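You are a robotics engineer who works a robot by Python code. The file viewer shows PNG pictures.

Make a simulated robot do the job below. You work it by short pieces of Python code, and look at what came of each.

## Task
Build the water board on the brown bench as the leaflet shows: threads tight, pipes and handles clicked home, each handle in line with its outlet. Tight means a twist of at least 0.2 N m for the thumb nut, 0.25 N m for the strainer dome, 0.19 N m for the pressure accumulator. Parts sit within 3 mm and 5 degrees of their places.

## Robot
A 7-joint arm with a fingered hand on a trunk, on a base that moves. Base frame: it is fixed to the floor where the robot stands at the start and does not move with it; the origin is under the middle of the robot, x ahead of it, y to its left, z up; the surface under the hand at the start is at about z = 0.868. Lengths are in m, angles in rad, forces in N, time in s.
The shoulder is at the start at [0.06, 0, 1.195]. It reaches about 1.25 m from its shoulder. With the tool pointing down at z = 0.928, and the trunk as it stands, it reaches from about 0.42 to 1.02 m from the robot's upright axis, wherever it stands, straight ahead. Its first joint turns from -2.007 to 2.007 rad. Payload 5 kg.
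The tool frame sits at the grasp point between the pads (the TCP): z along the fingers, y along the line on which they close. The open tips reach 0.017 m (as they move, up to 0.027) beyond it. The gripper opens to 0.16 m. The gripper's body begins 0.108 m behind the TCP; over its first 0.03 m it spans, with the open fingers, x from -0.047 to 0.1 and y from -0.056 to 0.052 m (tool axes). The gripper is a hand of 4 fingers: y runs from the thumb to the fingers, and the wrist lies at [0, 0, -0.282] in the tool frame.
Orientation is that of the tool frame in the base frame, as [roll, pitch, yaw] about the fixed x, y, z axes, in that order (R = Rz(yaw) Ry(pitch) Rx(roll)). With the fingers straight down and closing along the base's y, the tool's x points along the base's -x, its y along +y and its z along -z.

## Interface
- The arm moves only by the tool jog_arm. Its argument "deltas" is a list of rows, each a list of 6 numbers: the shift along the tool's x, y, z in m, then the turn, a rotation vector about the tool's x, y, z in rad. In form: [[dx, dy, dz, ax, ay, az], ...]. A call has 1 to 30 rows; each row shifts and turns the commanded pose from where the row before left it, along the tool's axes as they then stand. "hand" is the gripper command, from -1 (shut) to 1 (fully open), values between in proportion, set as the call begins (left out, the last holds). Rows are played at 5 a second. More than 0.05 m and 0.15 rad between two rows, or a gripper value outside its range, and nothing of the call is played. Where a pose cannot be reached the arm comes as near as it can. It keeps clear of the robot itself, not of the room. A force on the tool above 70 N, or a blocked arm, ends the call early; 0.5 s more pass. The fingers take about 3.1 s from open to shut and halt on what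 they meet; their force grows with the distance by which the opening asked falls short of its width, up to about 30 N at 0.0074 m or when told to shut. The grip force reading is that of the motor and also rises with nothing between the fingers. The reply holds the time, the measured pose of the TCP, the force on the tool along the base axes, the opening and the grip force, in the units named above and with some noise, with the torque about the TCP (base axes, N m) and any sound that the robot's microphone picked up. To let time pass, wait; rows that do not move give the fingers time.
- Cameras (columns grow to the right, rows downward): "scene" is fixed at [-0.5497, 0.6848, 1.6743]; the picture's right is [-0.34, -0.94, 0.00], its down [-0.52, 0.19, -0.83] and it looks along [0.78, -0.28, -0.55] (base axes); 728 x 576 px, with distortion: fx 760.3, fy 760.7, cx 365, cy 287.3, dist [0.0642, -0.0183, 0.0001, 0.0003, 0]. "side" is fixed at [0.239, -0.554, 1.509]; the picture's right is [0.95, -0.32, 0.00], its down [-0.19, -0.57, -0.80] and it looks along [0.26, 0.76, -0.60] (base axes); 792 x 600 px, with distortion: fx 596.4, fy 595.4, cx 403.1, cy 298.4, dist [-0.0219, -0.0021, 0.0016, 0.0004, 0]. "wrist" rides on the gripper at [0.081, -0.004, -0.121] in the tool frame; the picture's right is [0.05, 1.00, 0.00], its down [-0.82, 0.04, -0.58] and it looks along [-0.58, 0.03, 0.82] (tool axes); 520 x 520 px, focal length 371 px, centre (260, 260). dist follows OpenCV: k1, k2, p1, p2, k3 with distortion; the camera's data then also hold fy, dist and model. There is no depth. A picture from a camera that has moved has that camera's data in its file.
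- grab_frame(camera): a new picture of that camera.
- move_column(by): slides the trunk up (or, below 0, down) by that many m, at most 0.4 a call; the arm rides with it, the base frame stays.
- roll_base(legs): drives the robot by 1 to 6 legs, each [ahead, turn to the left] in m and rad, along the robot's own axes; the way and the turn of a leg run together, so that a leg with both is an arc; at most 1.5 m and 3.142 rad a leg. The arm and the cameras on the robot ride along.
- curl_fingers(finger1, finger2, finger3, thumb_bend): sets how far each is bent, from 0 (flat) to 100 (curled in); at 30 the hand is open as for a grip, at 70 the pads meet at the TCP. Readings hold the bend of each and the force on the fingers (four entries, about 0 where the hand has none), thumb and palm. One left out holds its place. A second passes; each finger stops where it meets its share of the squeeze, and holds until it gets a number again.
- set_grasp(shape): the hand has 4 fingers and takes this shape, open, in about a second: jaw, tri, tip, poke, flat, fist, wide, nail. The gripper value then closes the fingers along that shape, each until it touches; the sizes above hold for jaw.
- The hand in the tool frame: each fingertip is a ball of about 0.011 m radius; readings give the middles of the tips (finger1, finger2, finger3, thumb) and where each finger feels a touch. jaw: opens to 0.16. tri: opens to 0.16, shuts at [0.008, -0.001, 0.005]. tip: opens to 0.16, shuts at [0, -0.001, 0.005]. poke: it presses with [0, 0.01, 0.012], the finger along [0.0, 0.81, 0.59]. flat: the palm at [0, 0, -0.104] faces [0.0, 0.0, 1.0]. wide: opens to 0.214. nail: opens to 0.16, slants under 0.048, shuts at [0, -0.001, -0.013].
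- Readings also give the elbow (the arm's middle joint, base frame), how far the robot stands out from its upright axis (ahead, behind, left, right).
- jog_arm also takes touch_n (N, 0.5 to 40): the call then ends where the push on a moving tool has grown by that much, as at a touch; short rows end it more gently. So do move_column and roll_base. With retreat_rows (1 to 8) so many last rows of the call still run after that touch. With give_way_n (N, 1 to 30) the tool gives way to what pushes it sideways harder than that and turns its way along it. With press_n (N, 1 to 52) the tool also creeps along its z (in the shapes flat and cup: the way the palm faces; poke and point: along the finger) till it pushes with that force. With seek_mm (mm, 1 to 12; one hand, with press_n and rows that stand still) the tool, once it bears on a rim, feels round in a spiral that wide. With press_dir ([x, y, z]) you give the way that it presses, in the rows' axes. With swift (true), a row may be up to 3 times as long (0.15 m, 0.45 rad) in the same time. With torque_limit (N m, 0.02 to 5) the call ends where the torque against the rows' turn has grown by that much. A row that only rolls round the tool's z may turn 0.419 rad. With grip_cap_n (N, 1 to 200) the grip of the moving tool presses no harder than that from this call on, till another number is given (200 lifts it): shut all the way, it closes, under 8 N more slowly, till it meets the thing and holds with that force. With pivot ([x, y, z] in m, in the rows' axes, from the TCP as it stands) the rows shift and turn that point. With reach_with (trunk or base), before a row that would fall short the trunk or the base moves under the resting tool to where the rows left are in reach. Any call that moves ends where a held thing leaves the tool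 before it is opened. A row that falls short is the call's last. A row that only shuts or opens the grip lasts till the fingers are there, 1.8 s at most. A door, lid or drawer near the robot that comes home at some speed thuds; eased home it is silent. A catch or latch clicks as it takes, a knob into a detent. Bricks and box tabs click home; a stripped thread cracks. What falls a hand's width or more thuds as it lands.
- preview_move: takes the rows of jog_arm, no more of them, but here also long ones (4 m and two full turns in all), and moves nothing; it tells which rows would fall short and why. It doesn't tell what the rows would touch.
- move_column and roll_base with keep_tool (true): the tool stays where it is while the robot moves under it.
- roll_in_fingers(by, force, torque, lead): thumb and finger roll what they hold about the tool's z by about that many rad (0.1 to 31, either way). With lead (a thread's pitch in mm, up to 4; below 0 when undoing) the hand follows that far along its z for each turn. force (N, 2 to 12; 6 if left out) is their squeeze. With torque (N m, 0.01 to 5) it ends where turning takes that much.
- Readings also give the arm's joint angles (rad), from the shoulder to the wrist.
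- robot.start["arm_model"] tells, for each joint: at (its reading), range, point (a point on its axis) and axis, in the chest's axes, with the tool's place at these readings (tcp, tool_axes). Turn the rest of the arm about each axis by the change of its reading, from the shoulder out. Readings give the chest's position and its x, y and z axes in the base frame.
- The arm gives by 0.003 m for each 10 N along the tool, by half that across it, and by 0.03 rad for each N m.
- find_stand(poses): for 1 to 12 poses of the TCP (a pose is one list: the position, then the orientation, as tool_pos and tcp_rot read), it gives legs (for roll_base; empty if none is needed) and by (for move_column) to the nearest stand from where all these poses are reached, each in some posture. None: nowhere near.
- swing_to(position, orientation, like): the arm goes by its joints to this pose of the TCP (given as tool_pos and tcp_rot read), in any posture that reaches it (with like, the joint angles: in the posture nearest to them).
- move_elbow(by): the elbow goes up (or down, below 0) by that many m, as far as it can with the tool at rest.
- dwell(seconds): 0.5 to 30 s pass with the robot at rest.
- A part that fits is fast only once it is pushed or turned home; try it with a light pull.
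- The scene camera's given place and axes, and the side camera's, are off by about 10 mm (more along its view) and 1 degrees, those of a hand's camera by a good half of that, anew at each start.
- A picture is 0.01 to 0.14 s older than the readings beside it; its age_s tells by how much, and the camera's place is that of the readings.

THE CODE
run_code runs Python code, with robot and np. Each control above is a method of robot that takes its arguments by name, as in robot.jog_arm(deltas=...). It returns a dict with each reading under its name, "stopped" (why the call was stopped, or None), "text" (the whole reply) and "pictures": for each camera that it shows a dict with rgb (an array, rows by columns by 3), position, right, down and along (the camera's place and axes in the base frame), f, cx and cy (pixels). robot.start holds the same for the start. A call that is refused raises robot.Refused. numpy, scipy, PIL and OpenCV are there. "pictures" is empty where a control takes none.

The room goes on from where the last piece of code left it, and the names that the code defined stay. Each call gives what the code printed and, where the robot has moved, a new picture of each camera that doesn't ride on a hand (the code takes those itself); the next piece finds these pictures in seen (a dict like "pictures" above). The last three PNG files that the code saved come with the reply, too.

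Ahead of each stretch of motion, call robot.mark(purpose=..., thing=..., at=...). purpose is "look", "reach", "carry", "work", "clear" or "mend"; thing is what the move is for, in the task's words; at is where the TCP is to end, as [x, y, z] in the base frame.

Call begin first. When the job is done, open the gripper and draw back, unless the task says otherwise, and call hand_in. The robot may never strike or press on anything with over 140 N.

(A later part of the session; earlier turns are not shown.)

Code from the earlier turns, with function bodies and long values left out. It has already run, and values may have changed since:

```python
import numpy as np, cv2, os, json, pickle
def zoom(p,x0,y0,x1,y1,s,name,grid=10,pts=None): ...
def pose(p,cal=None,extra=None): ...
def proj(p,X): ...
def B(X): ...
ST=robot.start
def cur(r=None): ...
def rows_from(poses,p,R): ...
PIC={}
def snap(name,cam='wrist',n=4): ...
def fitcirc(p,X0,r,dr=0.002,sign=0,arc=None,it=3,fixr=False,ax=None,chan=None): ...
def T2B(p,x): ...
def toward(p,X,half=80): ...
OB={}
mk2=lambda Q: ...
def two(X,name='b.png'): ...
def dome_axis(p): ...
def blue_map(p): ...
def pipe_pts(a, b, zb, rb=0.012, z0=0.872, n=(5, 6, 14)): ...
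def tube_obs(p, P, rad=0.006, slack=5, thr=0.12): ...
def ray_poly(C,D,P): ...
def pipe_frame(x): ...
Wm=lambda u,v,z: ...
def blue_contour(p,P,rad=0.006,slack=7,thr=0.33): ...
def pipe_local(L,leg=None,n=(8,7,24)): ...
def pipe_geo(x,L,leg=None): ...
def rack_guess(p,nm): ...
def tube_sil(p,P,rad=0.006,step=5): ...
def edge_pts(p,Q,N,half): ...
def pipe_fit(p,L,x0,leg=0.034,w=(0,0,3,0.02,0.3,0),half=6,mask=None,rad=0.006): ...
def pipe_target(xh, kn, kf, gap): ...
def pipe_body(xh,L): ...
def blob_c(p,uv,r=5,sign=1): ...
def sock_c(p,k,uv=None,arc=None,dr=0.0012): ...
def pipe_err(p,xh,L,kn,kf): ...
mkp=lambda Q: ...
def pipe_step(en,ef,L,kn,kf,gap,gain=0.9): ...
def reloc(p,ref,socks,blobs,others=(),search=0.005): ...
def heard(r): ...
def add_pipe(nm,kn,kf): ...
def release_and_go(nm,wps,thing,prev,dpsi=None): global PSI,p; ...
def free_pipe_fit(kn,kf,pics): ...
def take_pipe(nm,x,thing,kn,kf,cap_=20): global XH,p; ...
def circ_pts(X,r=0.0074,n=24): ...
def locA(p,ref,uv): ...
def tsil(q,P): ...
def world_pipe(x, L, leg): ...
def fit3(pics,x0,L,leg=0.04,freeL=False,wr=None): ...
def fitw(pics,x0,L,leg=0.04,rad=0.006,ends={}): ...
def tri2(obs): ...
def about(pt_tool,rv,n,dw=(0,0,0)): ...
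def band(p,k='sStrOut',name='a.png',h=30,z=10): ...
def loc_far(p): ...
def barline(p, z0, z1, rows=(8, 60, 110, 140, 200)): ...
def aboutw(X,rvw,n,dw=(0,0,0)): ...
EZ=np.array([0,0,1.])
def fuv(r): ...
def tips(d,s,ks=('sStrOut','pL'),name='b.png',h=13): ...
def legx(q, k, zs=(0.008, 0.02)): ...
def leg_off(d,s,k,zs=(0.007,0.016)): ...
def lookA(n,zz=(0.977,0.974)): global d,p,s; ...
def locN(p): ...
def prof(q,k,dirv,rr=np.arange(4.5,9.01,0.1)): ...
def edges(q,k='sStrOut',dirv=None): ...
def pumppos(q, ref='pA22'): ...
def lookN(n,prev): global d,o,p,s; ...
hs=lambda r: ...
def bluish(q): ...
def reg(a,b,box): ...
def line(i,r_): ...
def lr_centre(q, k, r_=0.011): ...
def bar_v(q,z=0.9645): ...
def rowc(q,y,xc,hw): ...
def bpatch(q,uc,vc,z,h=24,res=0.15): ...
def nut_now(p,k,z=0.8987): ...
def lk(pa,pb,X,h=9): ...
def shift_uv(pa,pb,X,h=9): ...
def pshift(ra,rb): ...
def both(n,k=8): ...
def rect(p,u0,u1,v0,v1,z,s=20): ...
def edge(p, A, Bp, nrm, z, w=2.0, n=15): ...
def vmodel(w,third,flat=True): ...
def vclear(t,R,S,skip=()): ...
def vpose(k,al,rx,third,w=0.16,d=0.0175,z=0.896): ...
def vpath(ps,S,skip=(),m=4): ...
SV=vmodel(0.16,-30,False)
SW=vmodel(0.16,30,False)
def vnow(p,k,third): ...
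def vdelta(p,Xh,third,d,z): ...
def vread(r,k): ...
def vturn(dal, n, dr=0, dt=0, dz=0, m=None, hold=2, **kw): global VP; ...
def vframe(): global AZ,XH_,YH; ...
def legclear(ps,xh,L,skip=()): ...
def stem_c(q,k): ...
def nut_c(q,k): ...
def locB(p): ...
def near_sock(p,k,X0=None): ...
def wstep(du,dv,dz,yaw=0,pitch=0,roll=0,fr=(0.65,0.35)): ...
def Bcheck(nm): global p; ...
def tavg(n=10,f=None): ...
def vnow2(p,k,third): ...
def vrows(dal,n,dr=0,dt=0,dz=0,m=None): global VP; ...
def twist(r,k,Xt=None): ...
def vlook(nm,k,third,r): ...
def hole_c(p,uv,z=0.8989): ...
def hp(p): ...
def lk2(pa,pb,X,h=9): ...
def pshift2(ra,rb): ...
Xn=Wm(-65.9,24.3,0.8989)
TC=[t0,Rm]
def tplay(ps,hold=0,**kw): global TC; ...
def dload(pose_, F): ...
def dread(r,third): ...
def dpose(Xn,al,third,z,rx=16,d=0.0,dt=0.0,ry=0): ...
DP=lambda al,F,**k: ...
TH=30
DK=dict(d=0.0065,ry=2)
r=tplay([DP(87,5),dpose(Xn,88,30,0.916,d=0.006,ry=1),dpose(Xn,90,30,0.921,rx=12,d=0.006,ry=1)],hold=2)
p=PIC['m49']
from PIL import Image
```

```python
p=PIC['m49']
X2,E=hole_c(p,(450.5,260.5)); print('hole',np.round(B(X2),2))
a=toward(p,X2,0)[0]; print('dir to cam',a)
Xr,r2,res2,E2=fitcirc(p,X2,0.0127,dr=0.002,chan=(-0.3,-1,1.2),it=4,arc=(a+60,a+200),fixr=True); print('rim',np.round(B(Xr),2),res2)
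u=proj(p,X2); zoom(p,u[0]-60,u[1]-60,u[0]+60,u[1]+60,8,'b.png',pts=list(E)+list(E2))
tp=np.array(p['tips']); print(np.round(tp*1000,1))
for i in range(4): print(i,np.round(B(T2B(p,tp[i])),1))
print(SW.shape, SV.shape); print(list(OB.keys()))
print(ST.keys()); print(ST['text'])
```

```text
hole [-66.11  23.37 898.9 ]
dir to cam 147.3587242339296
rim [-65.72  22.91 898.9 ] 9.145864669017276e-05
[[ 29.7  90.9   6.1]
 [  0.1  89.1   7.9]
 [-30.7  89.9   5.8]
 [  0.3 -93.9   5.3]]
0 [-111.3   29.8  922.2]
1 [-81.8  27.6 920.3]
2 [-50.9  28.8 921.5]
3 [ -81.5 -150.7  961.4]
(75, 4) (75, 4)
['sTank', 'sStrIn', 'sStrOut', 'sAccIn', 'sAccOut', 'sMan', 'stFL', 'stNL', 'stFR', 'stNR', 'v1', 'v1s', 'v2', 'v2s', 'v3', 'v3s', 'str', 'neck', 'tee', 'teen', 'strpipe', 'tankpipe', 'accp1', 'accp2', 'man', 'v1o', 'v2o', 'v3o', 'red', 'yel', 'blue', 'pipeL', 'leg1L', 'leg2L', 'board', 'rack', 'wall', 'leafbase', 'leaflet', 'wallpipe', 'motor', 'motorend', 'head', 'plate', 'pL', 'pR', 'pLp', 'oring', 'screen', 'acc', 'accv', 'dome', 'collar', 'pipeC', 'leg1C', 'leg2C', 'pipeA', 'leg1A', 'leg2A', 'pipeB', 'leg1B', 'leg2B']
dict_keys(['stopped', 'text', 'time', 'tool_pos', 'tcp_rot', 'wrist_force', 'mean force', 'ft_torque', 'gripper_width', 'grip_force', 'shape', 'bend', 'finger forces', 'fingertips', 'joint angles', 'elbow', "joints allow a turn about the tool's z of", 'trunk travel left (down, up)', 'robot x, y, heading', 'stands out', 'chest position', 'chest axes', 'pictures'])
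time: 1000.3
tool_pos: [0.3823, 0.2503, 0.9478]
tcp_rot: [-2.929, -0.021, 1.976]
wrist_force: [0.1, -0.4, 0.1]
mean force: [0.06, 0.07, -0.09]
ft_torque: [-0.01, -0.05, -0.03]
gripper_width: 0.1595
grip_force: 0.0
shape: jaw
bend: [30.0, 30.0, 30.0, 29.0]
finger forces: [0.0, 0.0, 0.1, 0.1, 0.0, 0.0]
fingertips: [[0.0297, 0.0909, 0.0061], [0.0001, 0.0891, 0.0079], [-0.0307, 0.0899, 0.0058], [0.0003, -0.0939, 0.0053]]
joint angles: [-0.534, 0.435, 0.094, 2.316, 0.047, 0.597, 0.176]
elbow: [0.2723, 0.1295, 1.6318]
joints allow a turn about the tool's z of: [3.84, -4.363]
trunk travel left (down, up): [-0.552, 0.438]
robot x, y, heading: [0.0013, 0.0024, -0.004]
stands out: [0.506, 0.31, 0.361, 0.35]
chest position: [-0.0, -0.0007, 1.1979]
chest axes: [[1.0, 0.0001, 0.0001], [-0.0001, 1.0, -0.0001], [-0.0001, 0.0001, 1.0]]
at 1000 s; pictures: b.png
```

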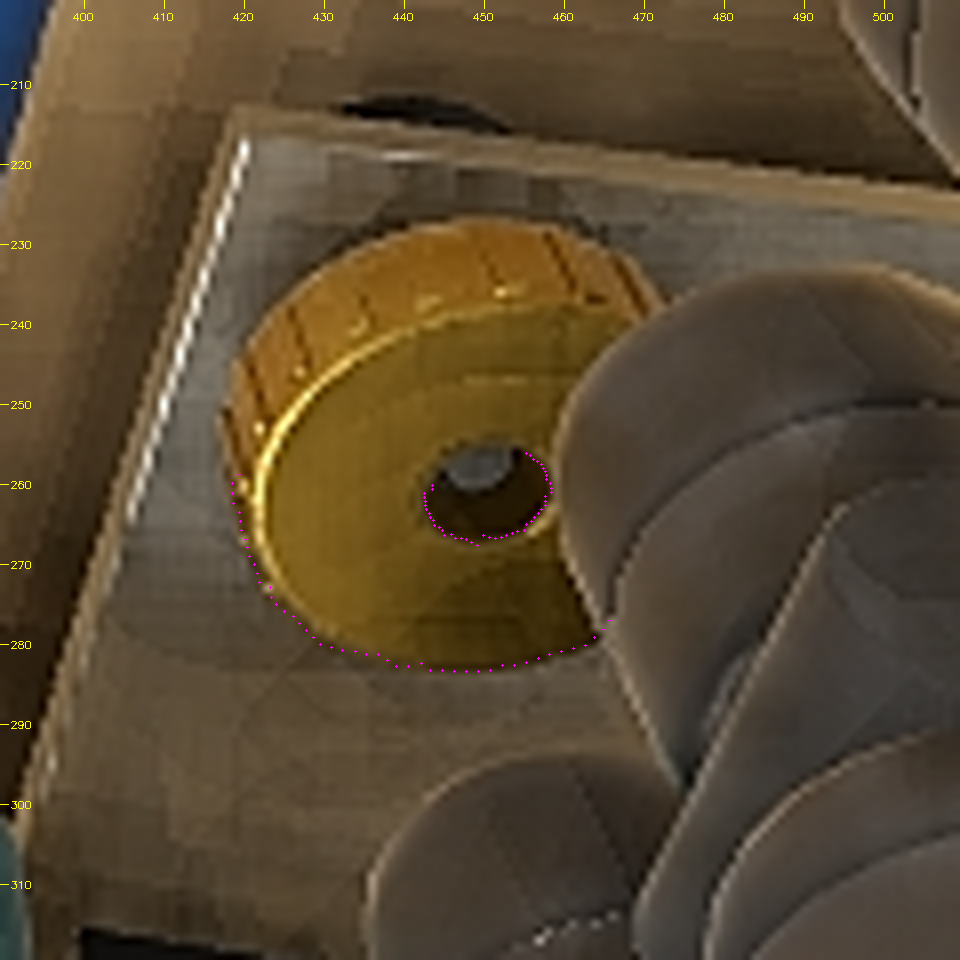

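```python
tcm=TC[0]+TC[1]@np.array([-0.015,0.091,0.006]); pm=T2B(p,[-0.015,0.091,0.006]); print(np.round(B(tcm),1),np.round(B(pm),1))
Xn=Wm(-66.0,23.2,0.8989)+np.r_[(tcm-pm)[:2],0]*0.7; print(B(Xn))
DK={'d':0.0,'ry':1.5,'rx':5}
ps=[dpose(Xn,90+18*k,TH,0.9205-0.007*k**2,rx=12-7*k,d=0.005*(1-k),ry=2-0.5*k) for k in (0.15,0.35,0.55,0.75,0.9,1.0)]
vpath(ps,SW,skip=('stNL',),m=2)
for al in (108,90,70,50,45): print(al,vclear(*DP(al,0),SW,('stNL',)),vclear(*DP(al,24),SW,('stNL',)))
print(np.round(np.abs(np.array(rows_from(ps,*TC))).max(0),4))
```

```text
[-65.9  30.3 921. ] [-66.7  29.8 921.4]
[-65.4729  23.5379 898.9   ]
clearance (11.1, 'motor', (-30, 91, 6))
108 (12.0, 'motor', (-30, 91, 6)) (-8.4, 'plate', (-30, 91, 6))
90 (9.9, 'motor', (-30, 98, -16)) (-8.4, 'plate', (-30, 91, 6))
70 (7.8, 'motor', (-30, 98, -16)) (-8.4, 'plate', (-30, 91, 6))
50 (8.3, 'head', (-30, 94, -34)) (-8.4, 'plate', (-30, 91, 6))
45 (7.9, 'head', (-30, 98, -16)) (-8.4, 'plate', (-30, 91, 6))
[0.0056 0.003  0.0041 0.0226 0.0129 0.0625]
at 1000 s; pictures: none, as the robot has not moved
```

```python
r=tplay(ps,2); dread(r,TH)
p=snap('m50','wrist',3); Image.fromarray(cv2.resize(p['rgb'],None,fx=2,fy=2,interpolation=cv2.INTER_CUBIC)).save('a.png')
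u=proj(p,Wm(-66,23.2,0.8989)); print(u); zoom(p,u[0]-60,u[1]-60,u[0]+60,u[1]+60,8,'b.png',pts=[u])
tp=np.array(p['tips'])
for i in range(4): print(i,np.round(B(T2B(p,tp[i])),1))
```

```text
t 1002.1 p [0.3854 0.2212 0.928 ] psi -48.9 z [-0.0864 -0.0354 -0.9956] F [0.1, -0.1, -0.6] T [-0.03, -0.01, -0.01] w 0.1601 g 0.1 stop: None
   extra {'mean force': [-0.45, -0.2, 0.24], "joints allow a turn about the tool's z of": [4.363, -4.014]}
   meas-cmd [-0.   1.1 -3. ] [0.0169 0.0014 0.0048]
al 108 tilt 5.1 Frad -0.5 Ftan 0.1 Fz 0.2 twist [0.002, -0.016] [0.1, 0.0, 0.0] tip y [89.1 89.9] touch [None, None] z 0.9128 []
[463.5107 275.0261]
0 [-110.5    8.9  914.8]
1 [-81.8  16.  912.3]
2 [-52.7  26.3 913.3]
3 [ -26.1 -156.   931.8]
at 1002 s; pictures: scene, side, a.png, b.png
```

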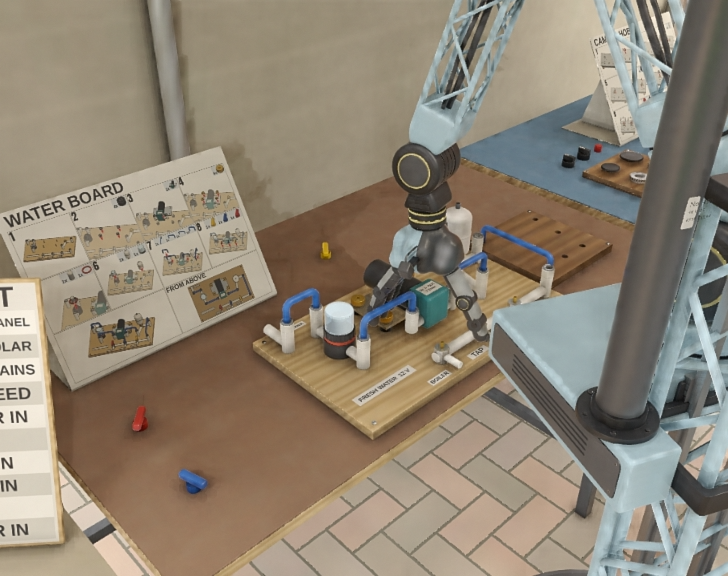

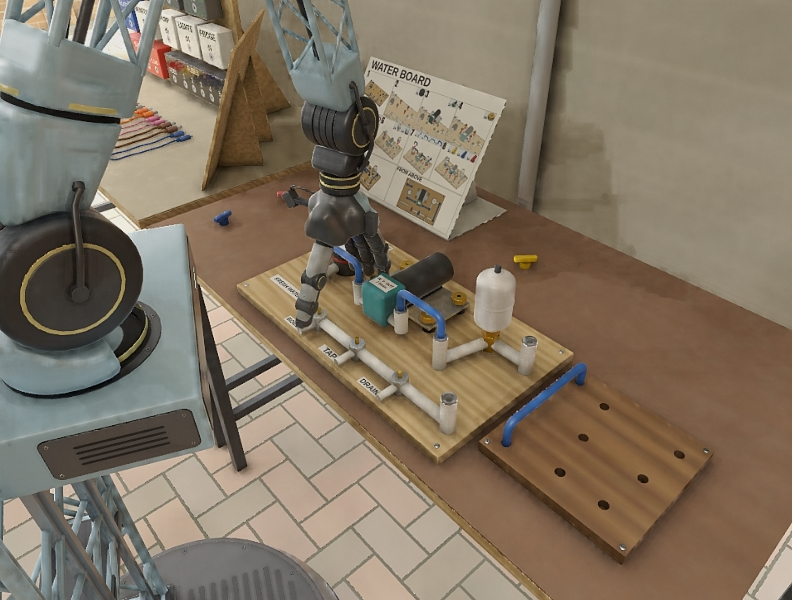

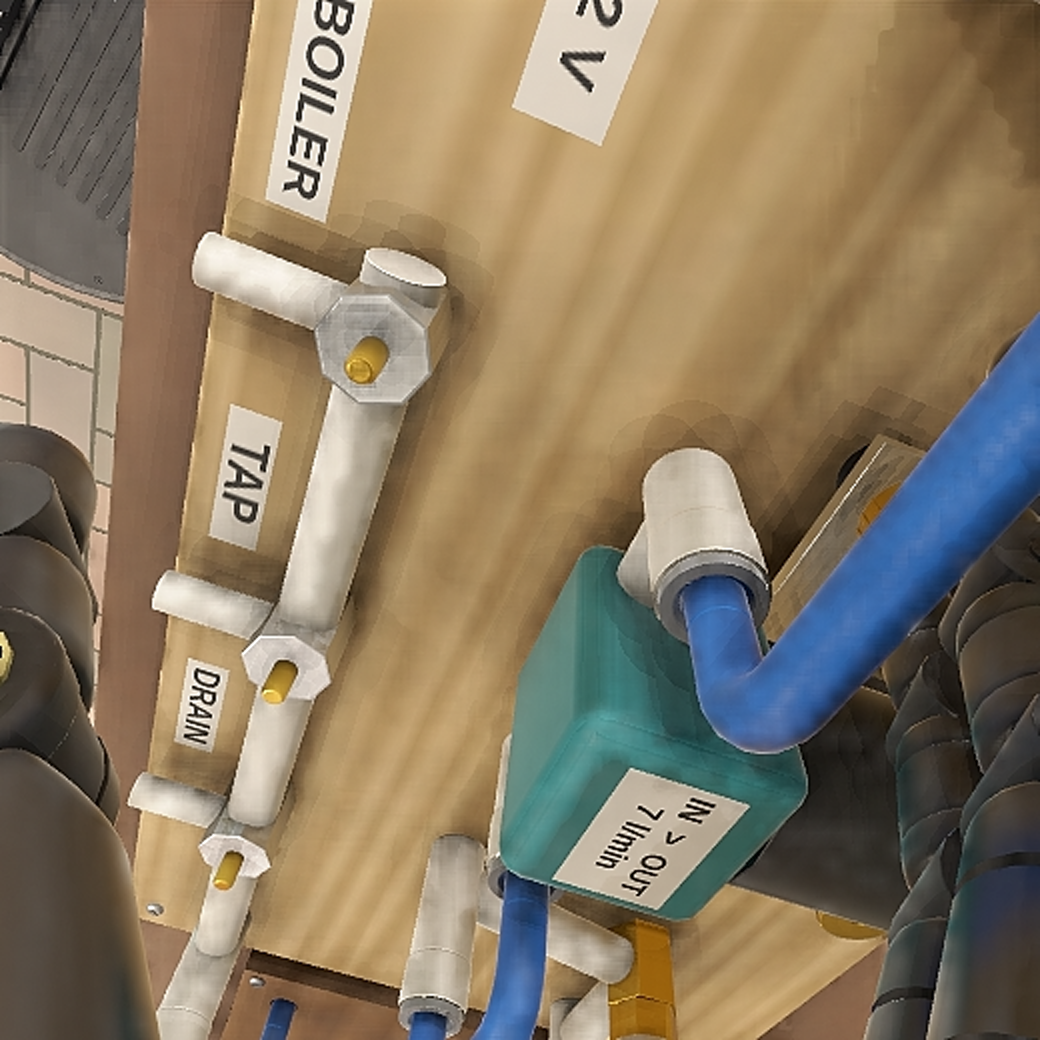

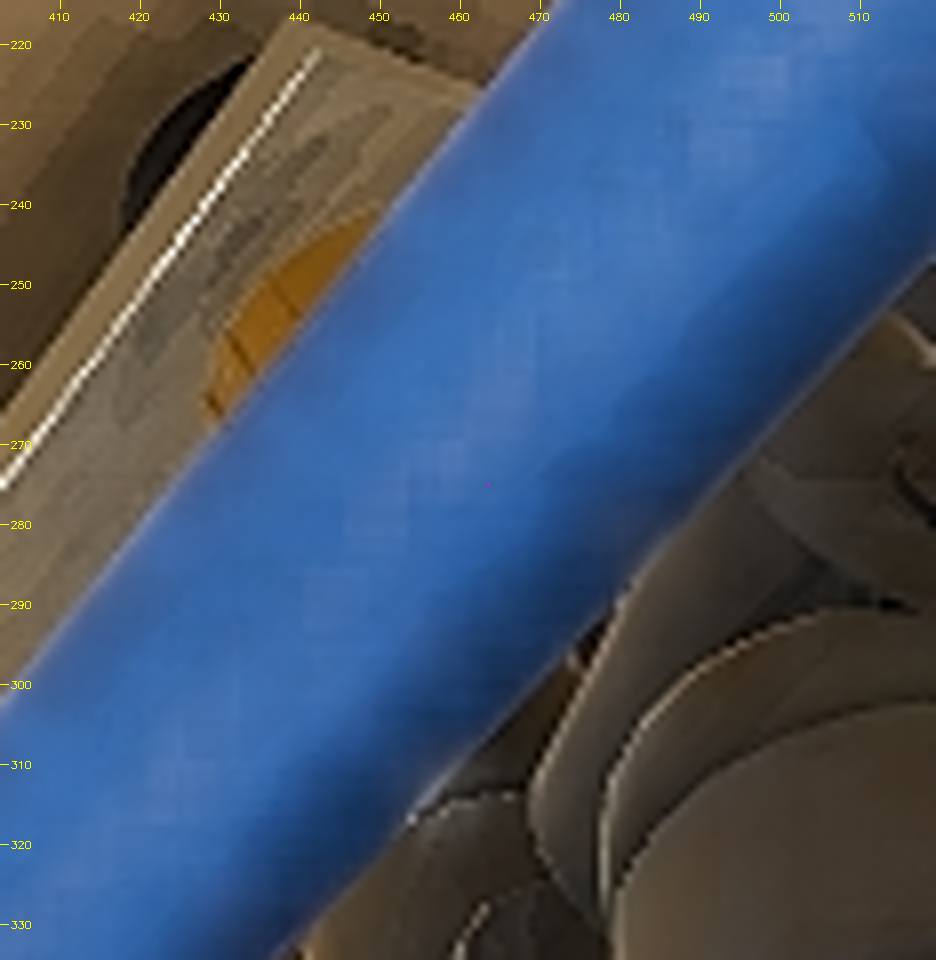

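```python
for nm in ('m49','m50'):
    q=PIC[nm]; im=rect(q,-90,-50,0,40,0.8895,s=16)
    c=((-66+90)*16,int((40-23.2)*16)); cv2.circle(im,c,int(12.7*16),(255,0,255),1)
    if nm=='m49': I=im
    else: I=np.hstack([I,im])
Image.fromarray(I).save('a.png')
print(np.round(B(TC[0]+TC[1]@np.array([-0.015,0.091,0.006])),1),np.round(B(T2B(p,[-0.015,0.091,0.006])),1))
```

```text
[-65.5  23.5 913.5] [-68.   22.6 913.5]
at 1002 s; pictures: a.png
```

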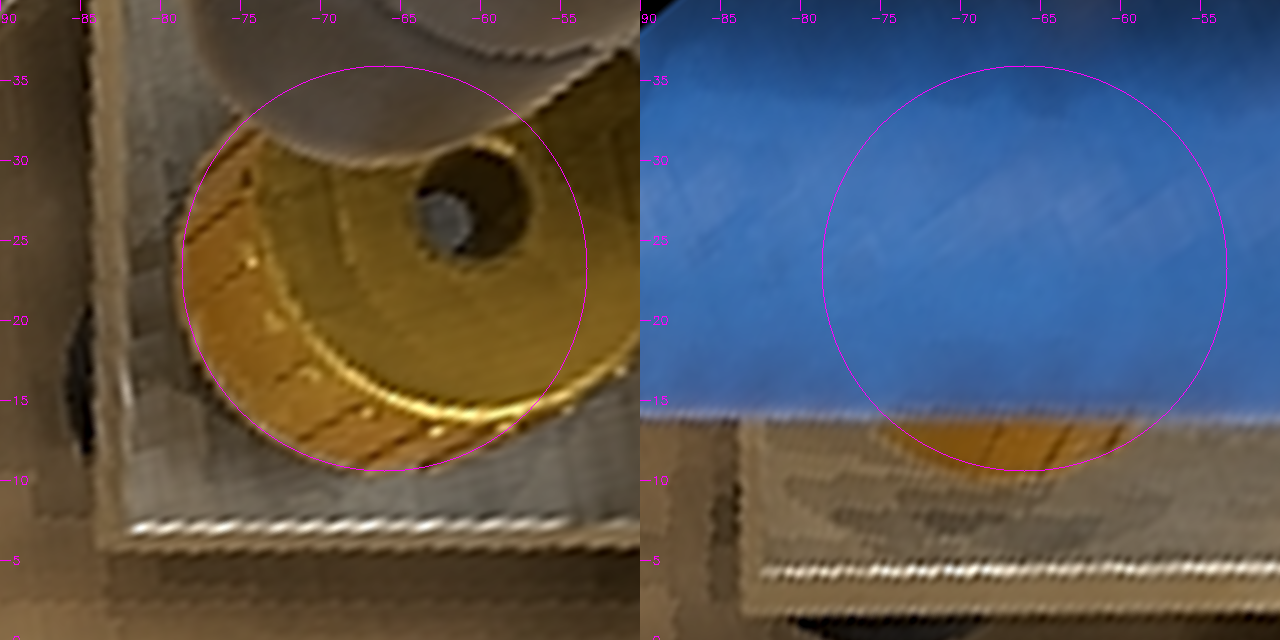

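```python
for nm in ('m49','m50'):
    q=PIC[nm]; im=rect(q,-90,-50,0,40,0.884,s=16); print(nm,np.round(B(pose(q)[0]),1))
    if nm=='m49': I=im
    else: I=np.hstack([I,im])
Image.fromarray(I).save('a.png')
for nm in ('m49','m50'):
    q=PIC[nm]; im=rect(q,-80,-40,-127,-87,0.906,s=16)
    if nm=='m49': I=im
    else: I=np.hstack([I,im])
Image.fromarray(I).save('b.png')
```

```text
m49 [-158.2  -38.9 1058.7]
m50 [-128.2  -85.9 1042.2]
at 1002 s; pictures: a.png, b.png
```

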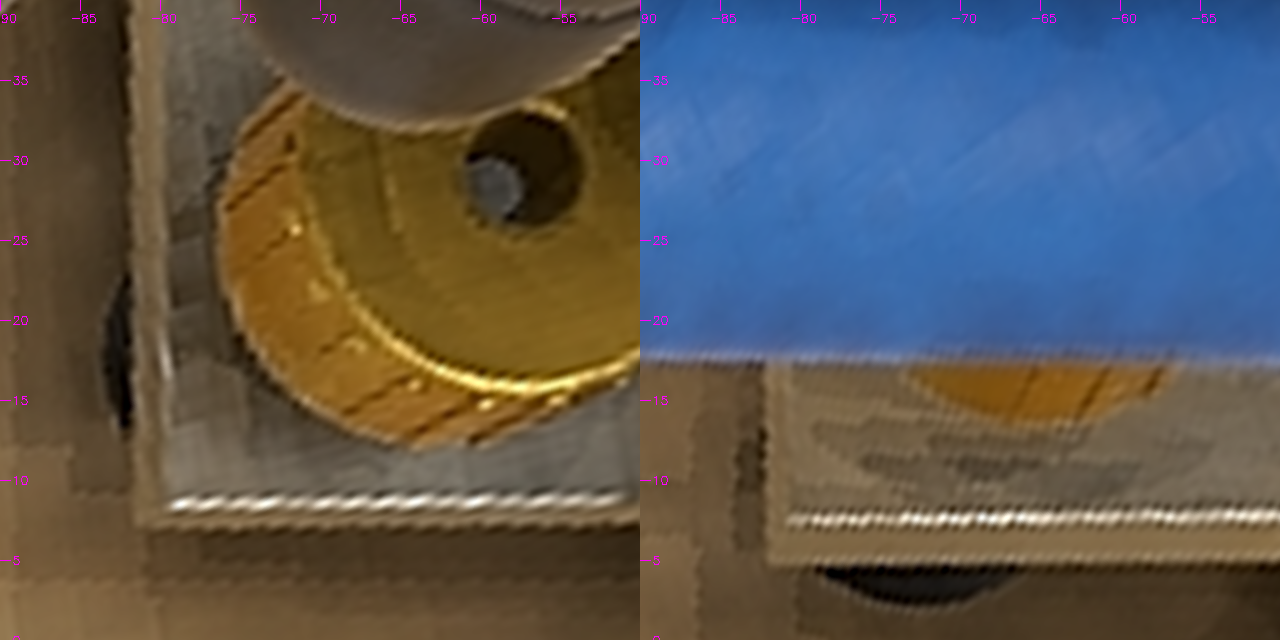

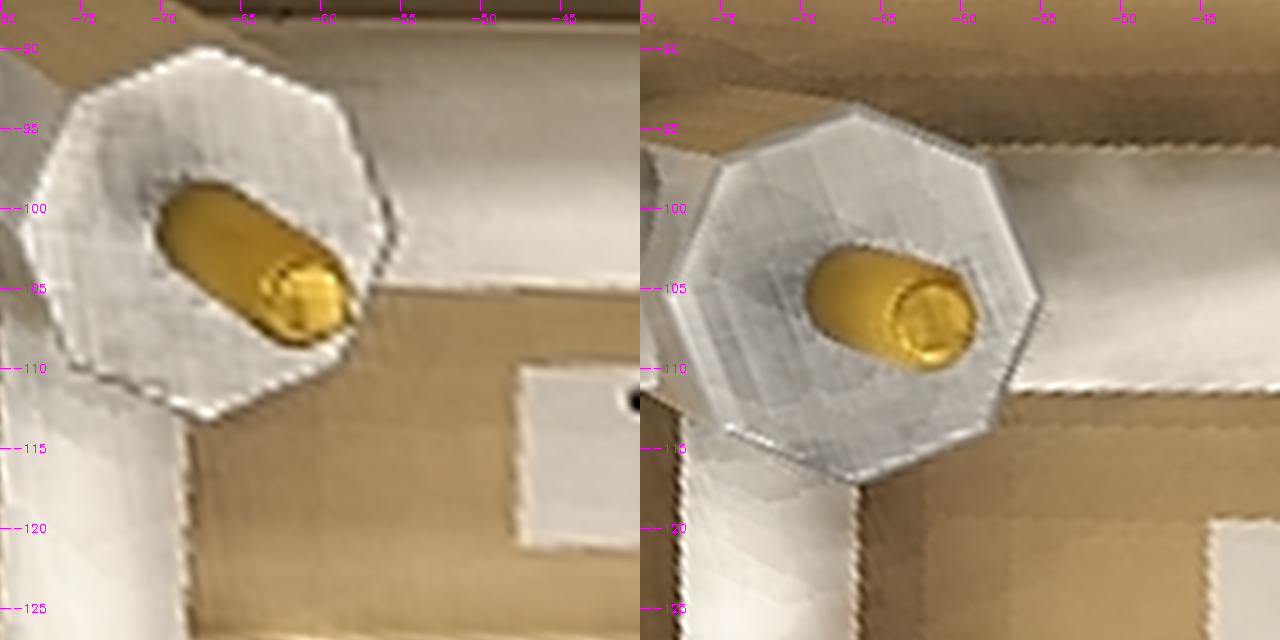

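```python
DK={'d':0.0005,'ry':1.5,'rx':5}
def dpress(al,F0,F1,n=3,hold=1):
    r=tplay([DP(al,F0+(F1-F0)*k/n) for k in range(1,n+1)],hold,show=False); dread(r,TH); return r
def dturn(a0,a1,F0,F1=None,step=4,hold=1):
    F1=F0 if F1 is None else F1; n=int(np.ceil(abs(a1-a0)/step))
    r=tplay([DP(a0+(a1-a0)*k/n,F0+(F1-F0)*k/n) for k in range(1,n+1)],hold,show=False); dread(r,TH); return r
def dlift(al,F,h=0.006,hold=0):
    t_,R_=DP(al,0); r=tplay([DP(al,F*0.5),(t_+EZ*0.001,R_),(t_+EZ*h,R_)],hold,show=False); dread(r,TH); return r
robot.mark(purpose='work',thing='near-left thumb nut',at=DP(50,0)[0].tolist())
r=tplay([DP(108,0),DP(108,5),DP(108,10)],2,show=False); dread(r,TH)
Fz=r['wrist_force'][2]
if 4<Fz<16:
    r=dturn(108,80,10)
    if abs(r['wrist_force'][2])>4: r=dturn(80,52,10); dlift(52,10,hold=1)
    else: dlift(80,10,hold=1)
else: dlift(108,10,hold=1)
p=snap('m51','wrist',3); Image.fromarray(cv2.resize(p['rgb'],None,fx=2,fy=2,interpolation=cv2.INTER_CUBIC)).save('a.png')
```

```text
al 108 tilt 4.3 Frad -5.8 Ftan 2.1 Fz 16.2 twist [-0.138, -0.011] [0.0, 2.7, 13.8] tip y [89.9 90.8] touch [[-4.1, 94.5, 15.1], [-25.0, 98.7, 13.7]] z 0.9104 []
al 80 tilt 5.0 Frad 1.2 Ftan 0.6 Fz 12.6 twist [-0.036, -0.036] [0.0, 5.2, 8.3] tip y [91.2 90.8] touch [[-3.6, 90.6, 14.0], [-27.7, 91.8, 13.3]] z 0.9078 []
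al 52 tilt 4.8 Frad 0.5 Ftan 0.4 Fz 13.0 twist [0.013, 0.013] [0.0, 3.1, 10.0] tip y [91.3 90.4] touch [[-2.9, 90.3, 13.9], [-27.0, 91.2, 12.7]] z 0.9082 []
al 52 tilt 5.1 Frad 0.2 Ftan -0.1 Fz 0.5 twist [0.029, 0.029] [0.0, 0.1, 0.0] tip y [90.9 89.1] touch [None, None] z 0.9151 []
at 1009 s; pictures: scene, side, a.png
```

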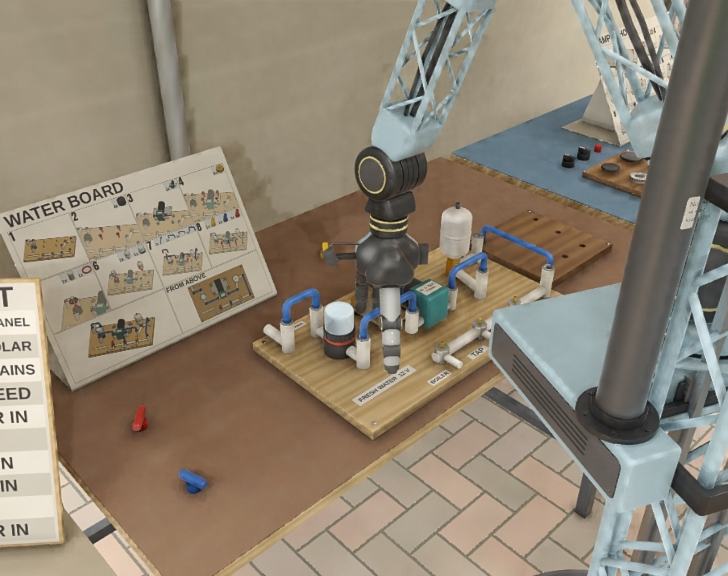

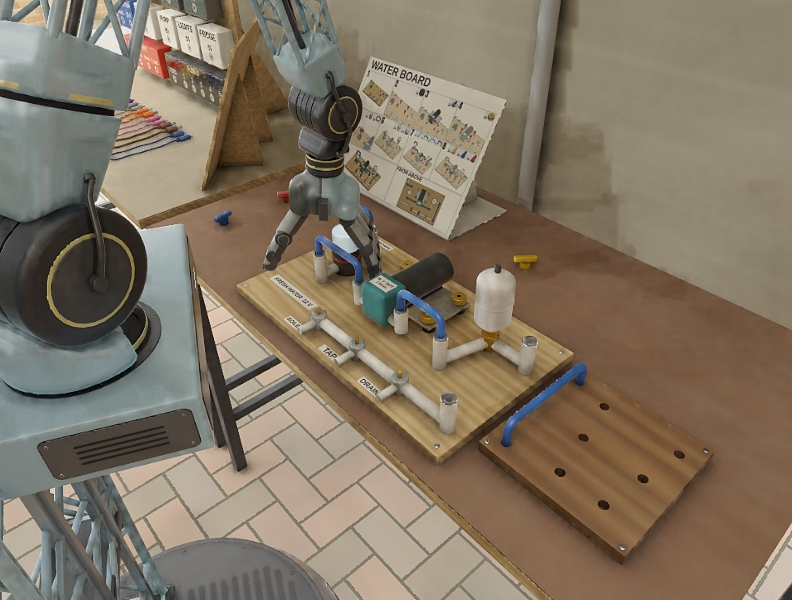

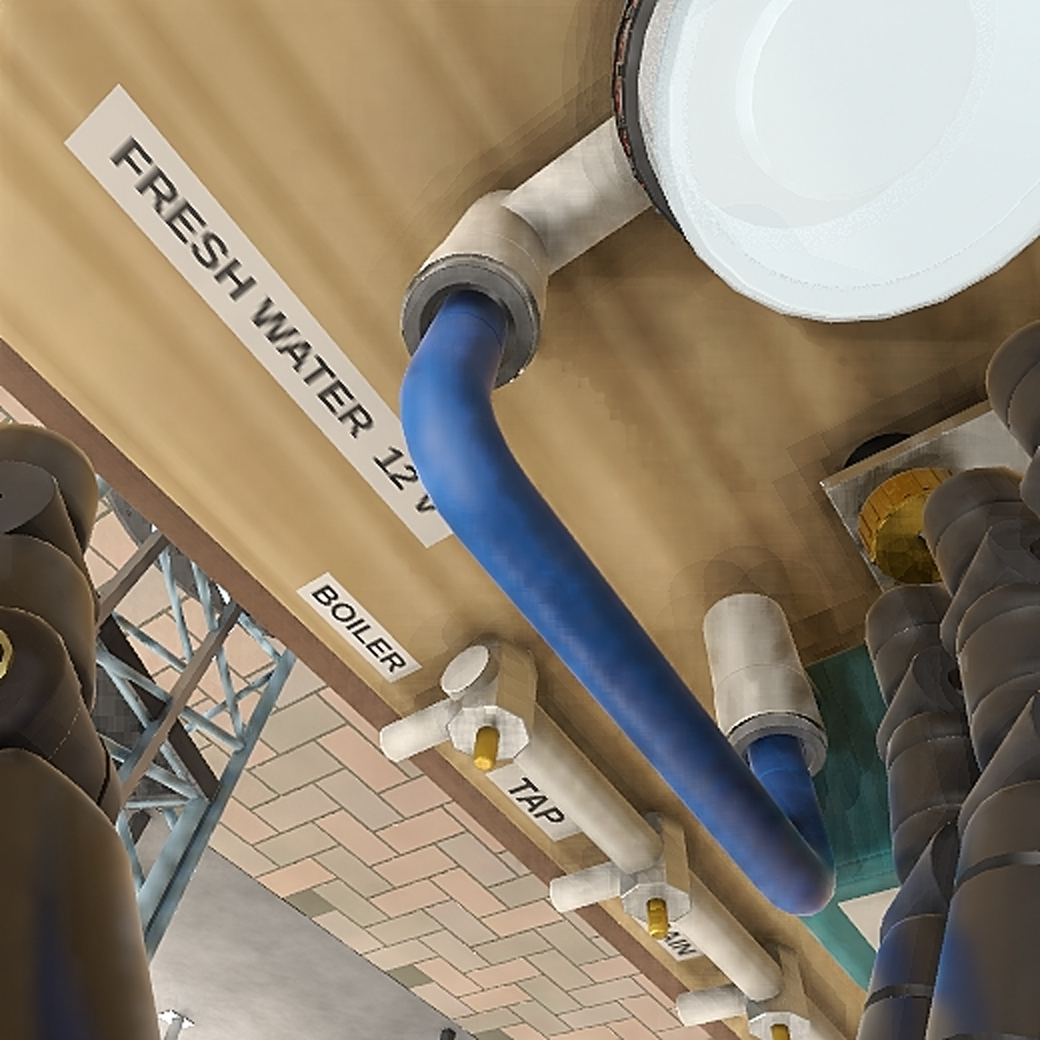

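```python
def dback(a0,a1,h=0.006,step=7):
    n=int(np.ceil(abs(a1-a0)/step)); ps=[]
    for k in range(1,n+1):
        t_,R_=DP(a0+(a1-a0)*k/n,0); ps.append((t_+EZ*(h if k<n else h*0.6),R_))
    return ps
DK={'d':0.001,'ry':1.0,'rx':5}
r=tplay(dback(52,108)+[DP(108,0),DP(108,5),DP(108,9)],1,show=False); dread(r,TH)
Fz=r['wrist_force'][2]
if 4<Fz<18:
    r=dturn(108,80,9)
    if abs(r['wrist_force'][2])>4: r=dturn(80,50,9); dlift(50,9,hold=0)
    else: dlift(80,9,hold=1)
else: dlift(108,9,hold=1)
p=snap('m52','wrist',3)
I=np.hstack([rect(PIC[n],-85,-45,3,43,0.894,s=14) for n in ('m51','m52')]); Image.fromarray(I).save('a.png')
```

```text
al 108 tilt 4.7 Frad -3.0 Ftan -0.8 Fz 13.6 twist [0.152, 0.152] [0.1, 10.3, 2.9] tip y [91.1 90.9] touch [[-4.7, 99.1, 14.0], [-26.9, 92.2, 14.6]] z 0.9087 []
al 80 tilt 4.6 Frad -2.5 Ftan -1.0 Fz 13.6 twist [0.017, 0.017] [0.0, 9.1, 4.1] tip y [91.1 90.9] touch [[-5.2, 98.3, 14.0], [-28.3, 92.4, 13.9]] z 0.9099 []
al 50 tilt 4.7 Frad -0.7 Ftan -1.1 Fz 12.9 twist [0.073, 0.073] [0.0, 6.2, 6.0] tip y [90.2 90.9] touch [[-2.8, 90.1, 13.7], [-28.5, 92.4, 14.4]] z 0.9090 []
al 50 tilt 4.9 Frad -1.1 Ftan -0.9 Fz -0.8 twist [0.102, 0.102] [0.0, 0.0, 0.0] tip y [90.3 89. ] touch [None, None] z 0.9151 []
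at 1017 s; pictures: scene, side, a.png
```

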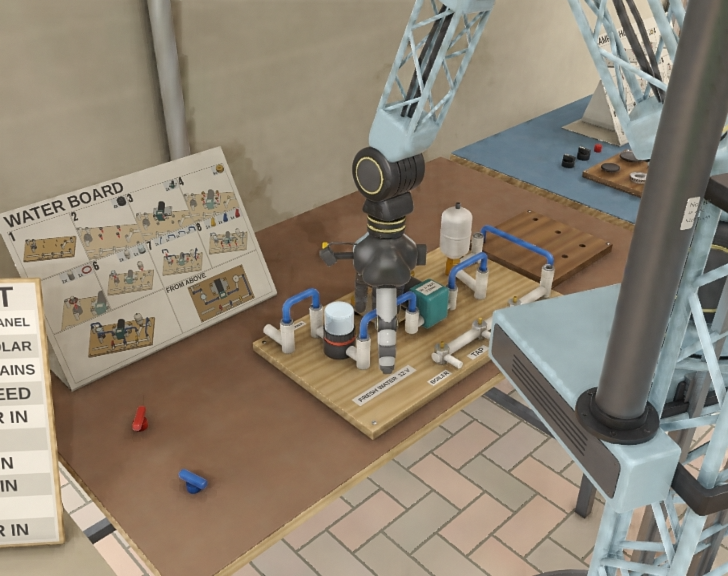

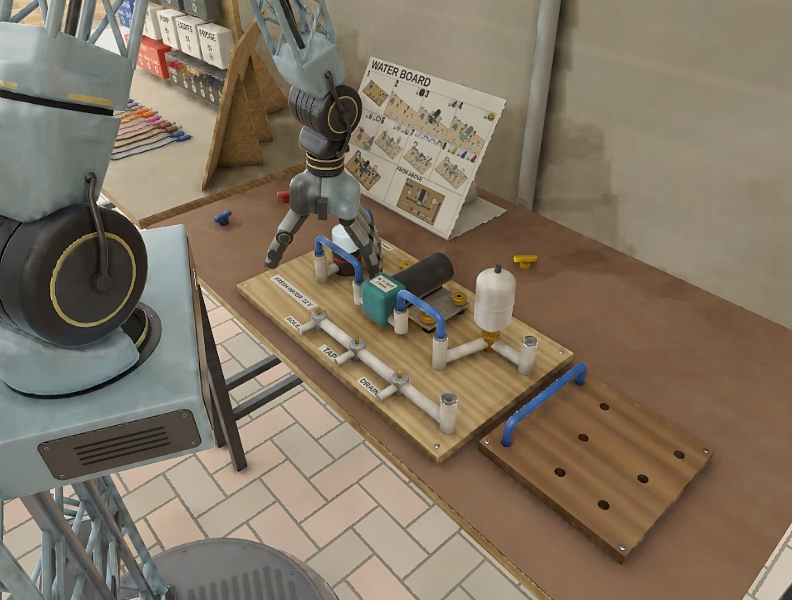

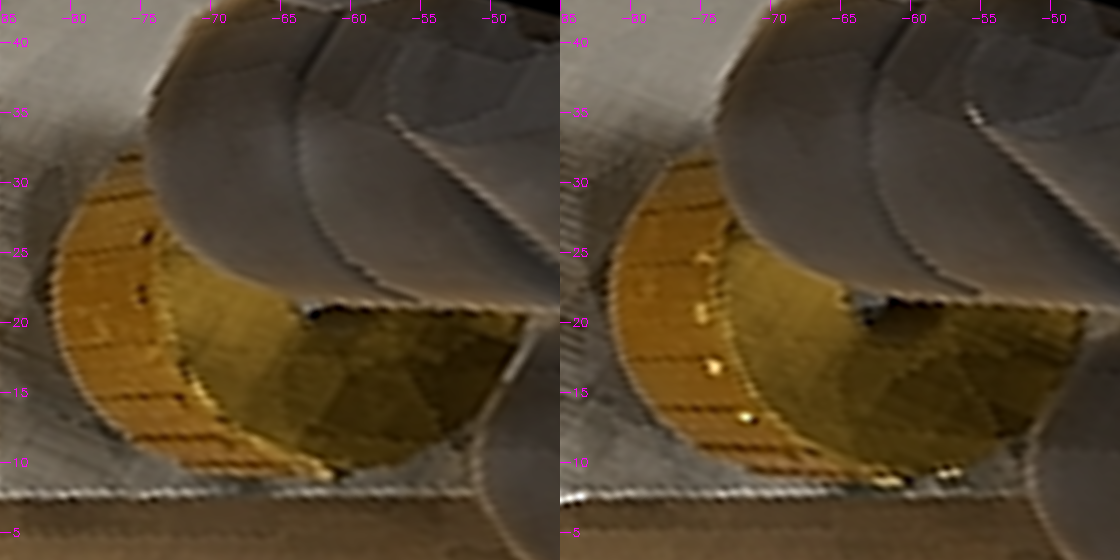

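```python
DD=lambda al: 0.0015+0.0015*(al-50)/58
DK={'ry':1.0,'rx':4.5}
DP=lambda al,F,**k: dload(dpose(Xn,al,TH,0.9085,**{**DK,'d':DD(al),**k}),F)
r=tplay(dback(50,108)+[DP(108,0),DP(108,5),DP(108,9)],1,show=False); dread(r,TH)
Fz=r['wrist_force'][2]
if 4<Fz<18:
    r=dturn(108,80,9,hold=2)
    if abs(r['wrist_force'][2])>4: r=dturn(80,50,9,hold=3); dlift(50,9,hold=0)
    else: dlift(80,9,hold=1)
else: dlift(108,9,hold=1)
p=snap('m53','wrist',3)
I=np.hstack([rect(PIC[n],-85,-45,3,43,0.894,s=14) for n in ('m52','m53')]); Image.fromarray(I).save('a.png')
```

```text
al 108 tilt 4.5 Frad -4.1 Ftan 0.5 Fz 13.9 twist [0.003, 0.003] [0.1, 6.0, 7.3] tip y [91.  91.1] touch [[-2.6, 89.7, 13.7], [-27.4, 90.5, 13.6]] z 0.9089 []
al 80 tilt 4.4 Frad -0.9 Ftan 0.9 Fz 11.8 twist [0.092, 0.014] [0.0, 5.5, 6.5] tip y [89.6 91.1] touch [[-3.3, 89.8, 14.1], [-26.8, 90.5, 14.6]] z 0.9076 []
al 50 tilt 4.3 Frad 1.5 Ftan 0.0 Fz 12.2 twist [-0.011, 0.016] [0.0, 5.3, 8.0] tip y [90.8 91.1] touch [[-3.4, 89.5, 14.0], [-27.3, 89.6, 14.0]] z 0.9084 []
al 50 tilt 4.3 Frad -0.3 Ftan 0.6 Fz 0.3 twist [-0.032, -0.032] [0.1, 0.0, 0.0] tip y [90.4 88. ] touch [None, None] z 0.9149 []
at 1025 s; pictures: scene, side, a.png
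```

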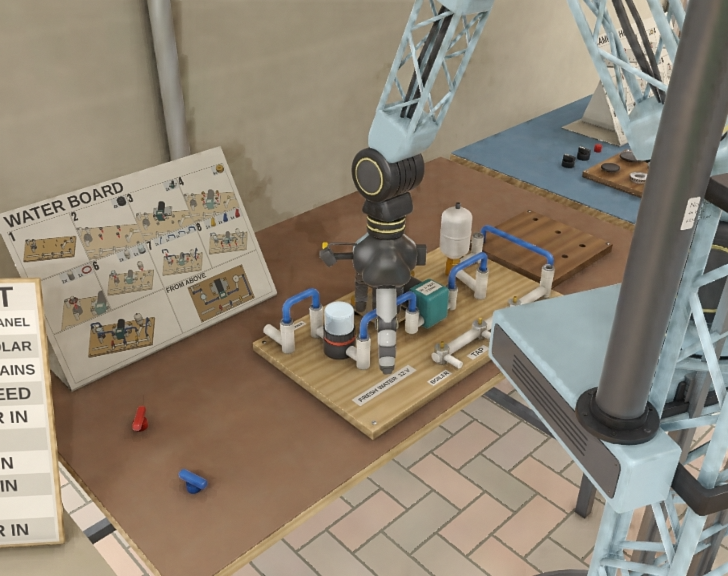

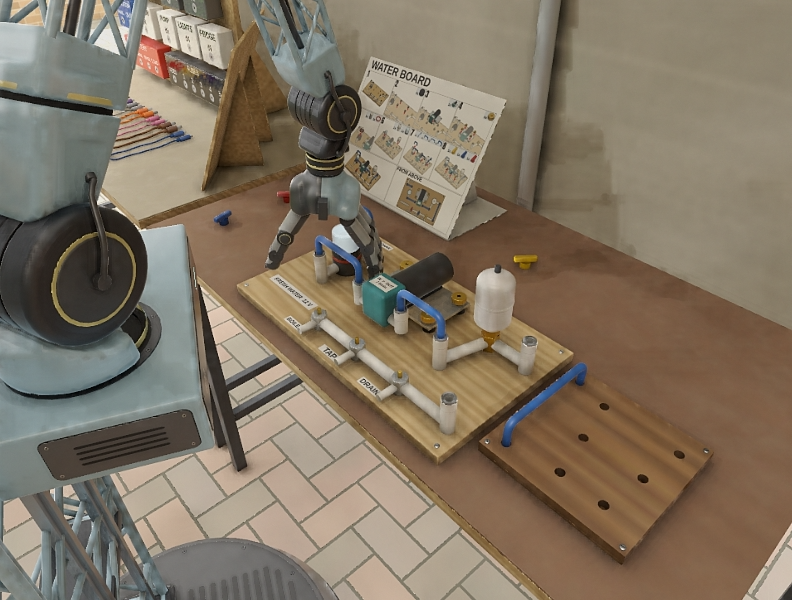

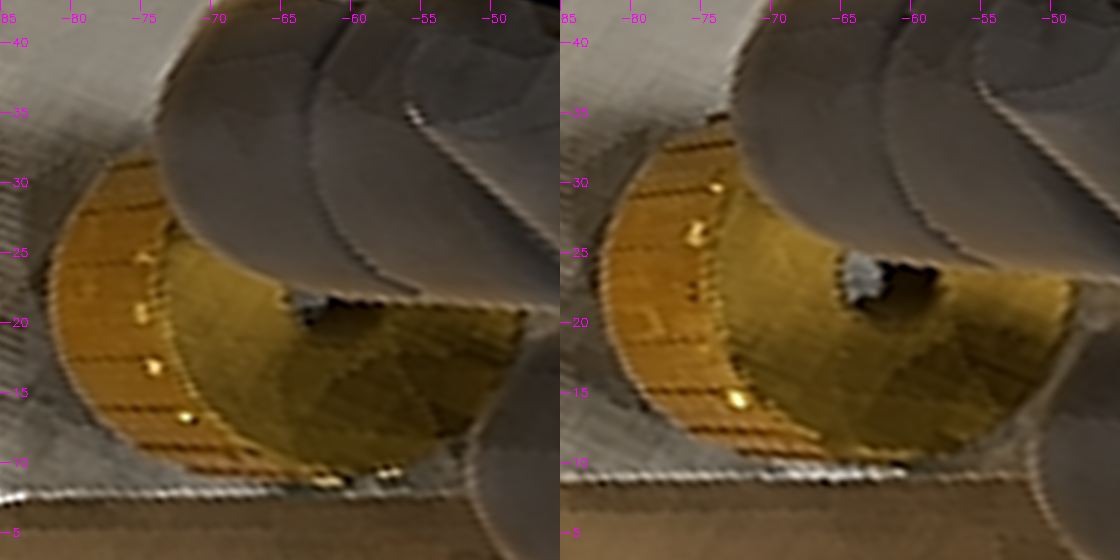

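```python
def twist(r,third=None):
    third=TH if third is None else third
    t_,R_=cur(r); ii=(0,1) if third<0 else (1,2); tc=r.get('touch') or [None]*4
    F=np.array(r.get('mean force',r['wrist_force'])); mid=np.array([-third/2000,0.0905,0.014])
    if all(tc[i] is not None for i in ii): mid=np.mean([tc[i] for i in ii],0); mid[0]=-third/2000
    return float((np.array(r['ft_torque'])-np.cross(R_@mid,F))[2])
for k in range(2):
    r=tplay(dback(50,108)+[DP(108,0),DP(108,5),DP(108,9)],0,show=False); dread(r,TH)
    assert 4<r['wrist_force'][2]<19
    r=dturn(108,50,9,step=4.5,hold=3); tw=twist(r); dlift(50,9,hold=0)
    if tw>0.06 or r['wrist_force'][2]<7: break
p=snap('m54','wrist',3)
I=np.hstack([rect(PIC[n],-85,-45,3,43,0.894,s=14) for n in ('m53','m54')]); Image.fromarray(I).save('a.png')
```

```text
al 108 tilt 4.4 Frad -1.9 Ftan 0.6 Fz 12.4 twist [-0.085, -0.085] [0.0, 6.9, 6.1] tip y [92.2 91.1] touch [[-1.6, 91.6, 13.0], [-27.6, 90.5, 13.0]] z 0.9076 []
al 50 tilt 4.0 Frad 0.3 Ftan 0.2 Fz 12.8 twist [0.063, 0.011] [0.0, 7.1, 6.4] tip y [91.  91.1] touch [[-1.6, 90.8, 13.7], [-25.7, 89.5, 12.8]] z 0.9073 []
al 50 tilt 4.6 Frad 0.3 Ftan 0.8 Fz -0.3 twist [-0.047, -0.047] [0.1, 0.1, 0.0] tip y [90.3 89.2] touch [None, None] z 0.9128 []
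al 108 tilt 4.3 Frad -2.2 Ftan 1.3 Fz 11.0 twist [-0.024, -0.024] [0.0, 5.6, 5.6] tip y [91.1 91. ] touch [[-2.7, 91.8, 13.6], [-27.0, 92.3, 12.9]] z 0.9078 []
al 50 tilt 4.4 Frad 1.0 Ftan -0.0 Fz 11.9 twist [-0.017, 0.02] [0.0, 6.2, 5.9] tip y [90.6 89.4] touch [[-3.0, 92.1, 14.2], [-25.9, 90.1, 14.1]] z 0.9071 []
al 50 tilt 4.7 Frad 0.4 Ftan 0.2 Fz -0.4 twist [-0.004, -0.004] [0.1, 0.1, 0.0] tip y [89.  89.4] touch [None, None] z 0.9134 []
at 1040 s; pictures: scene, side, a.png
```

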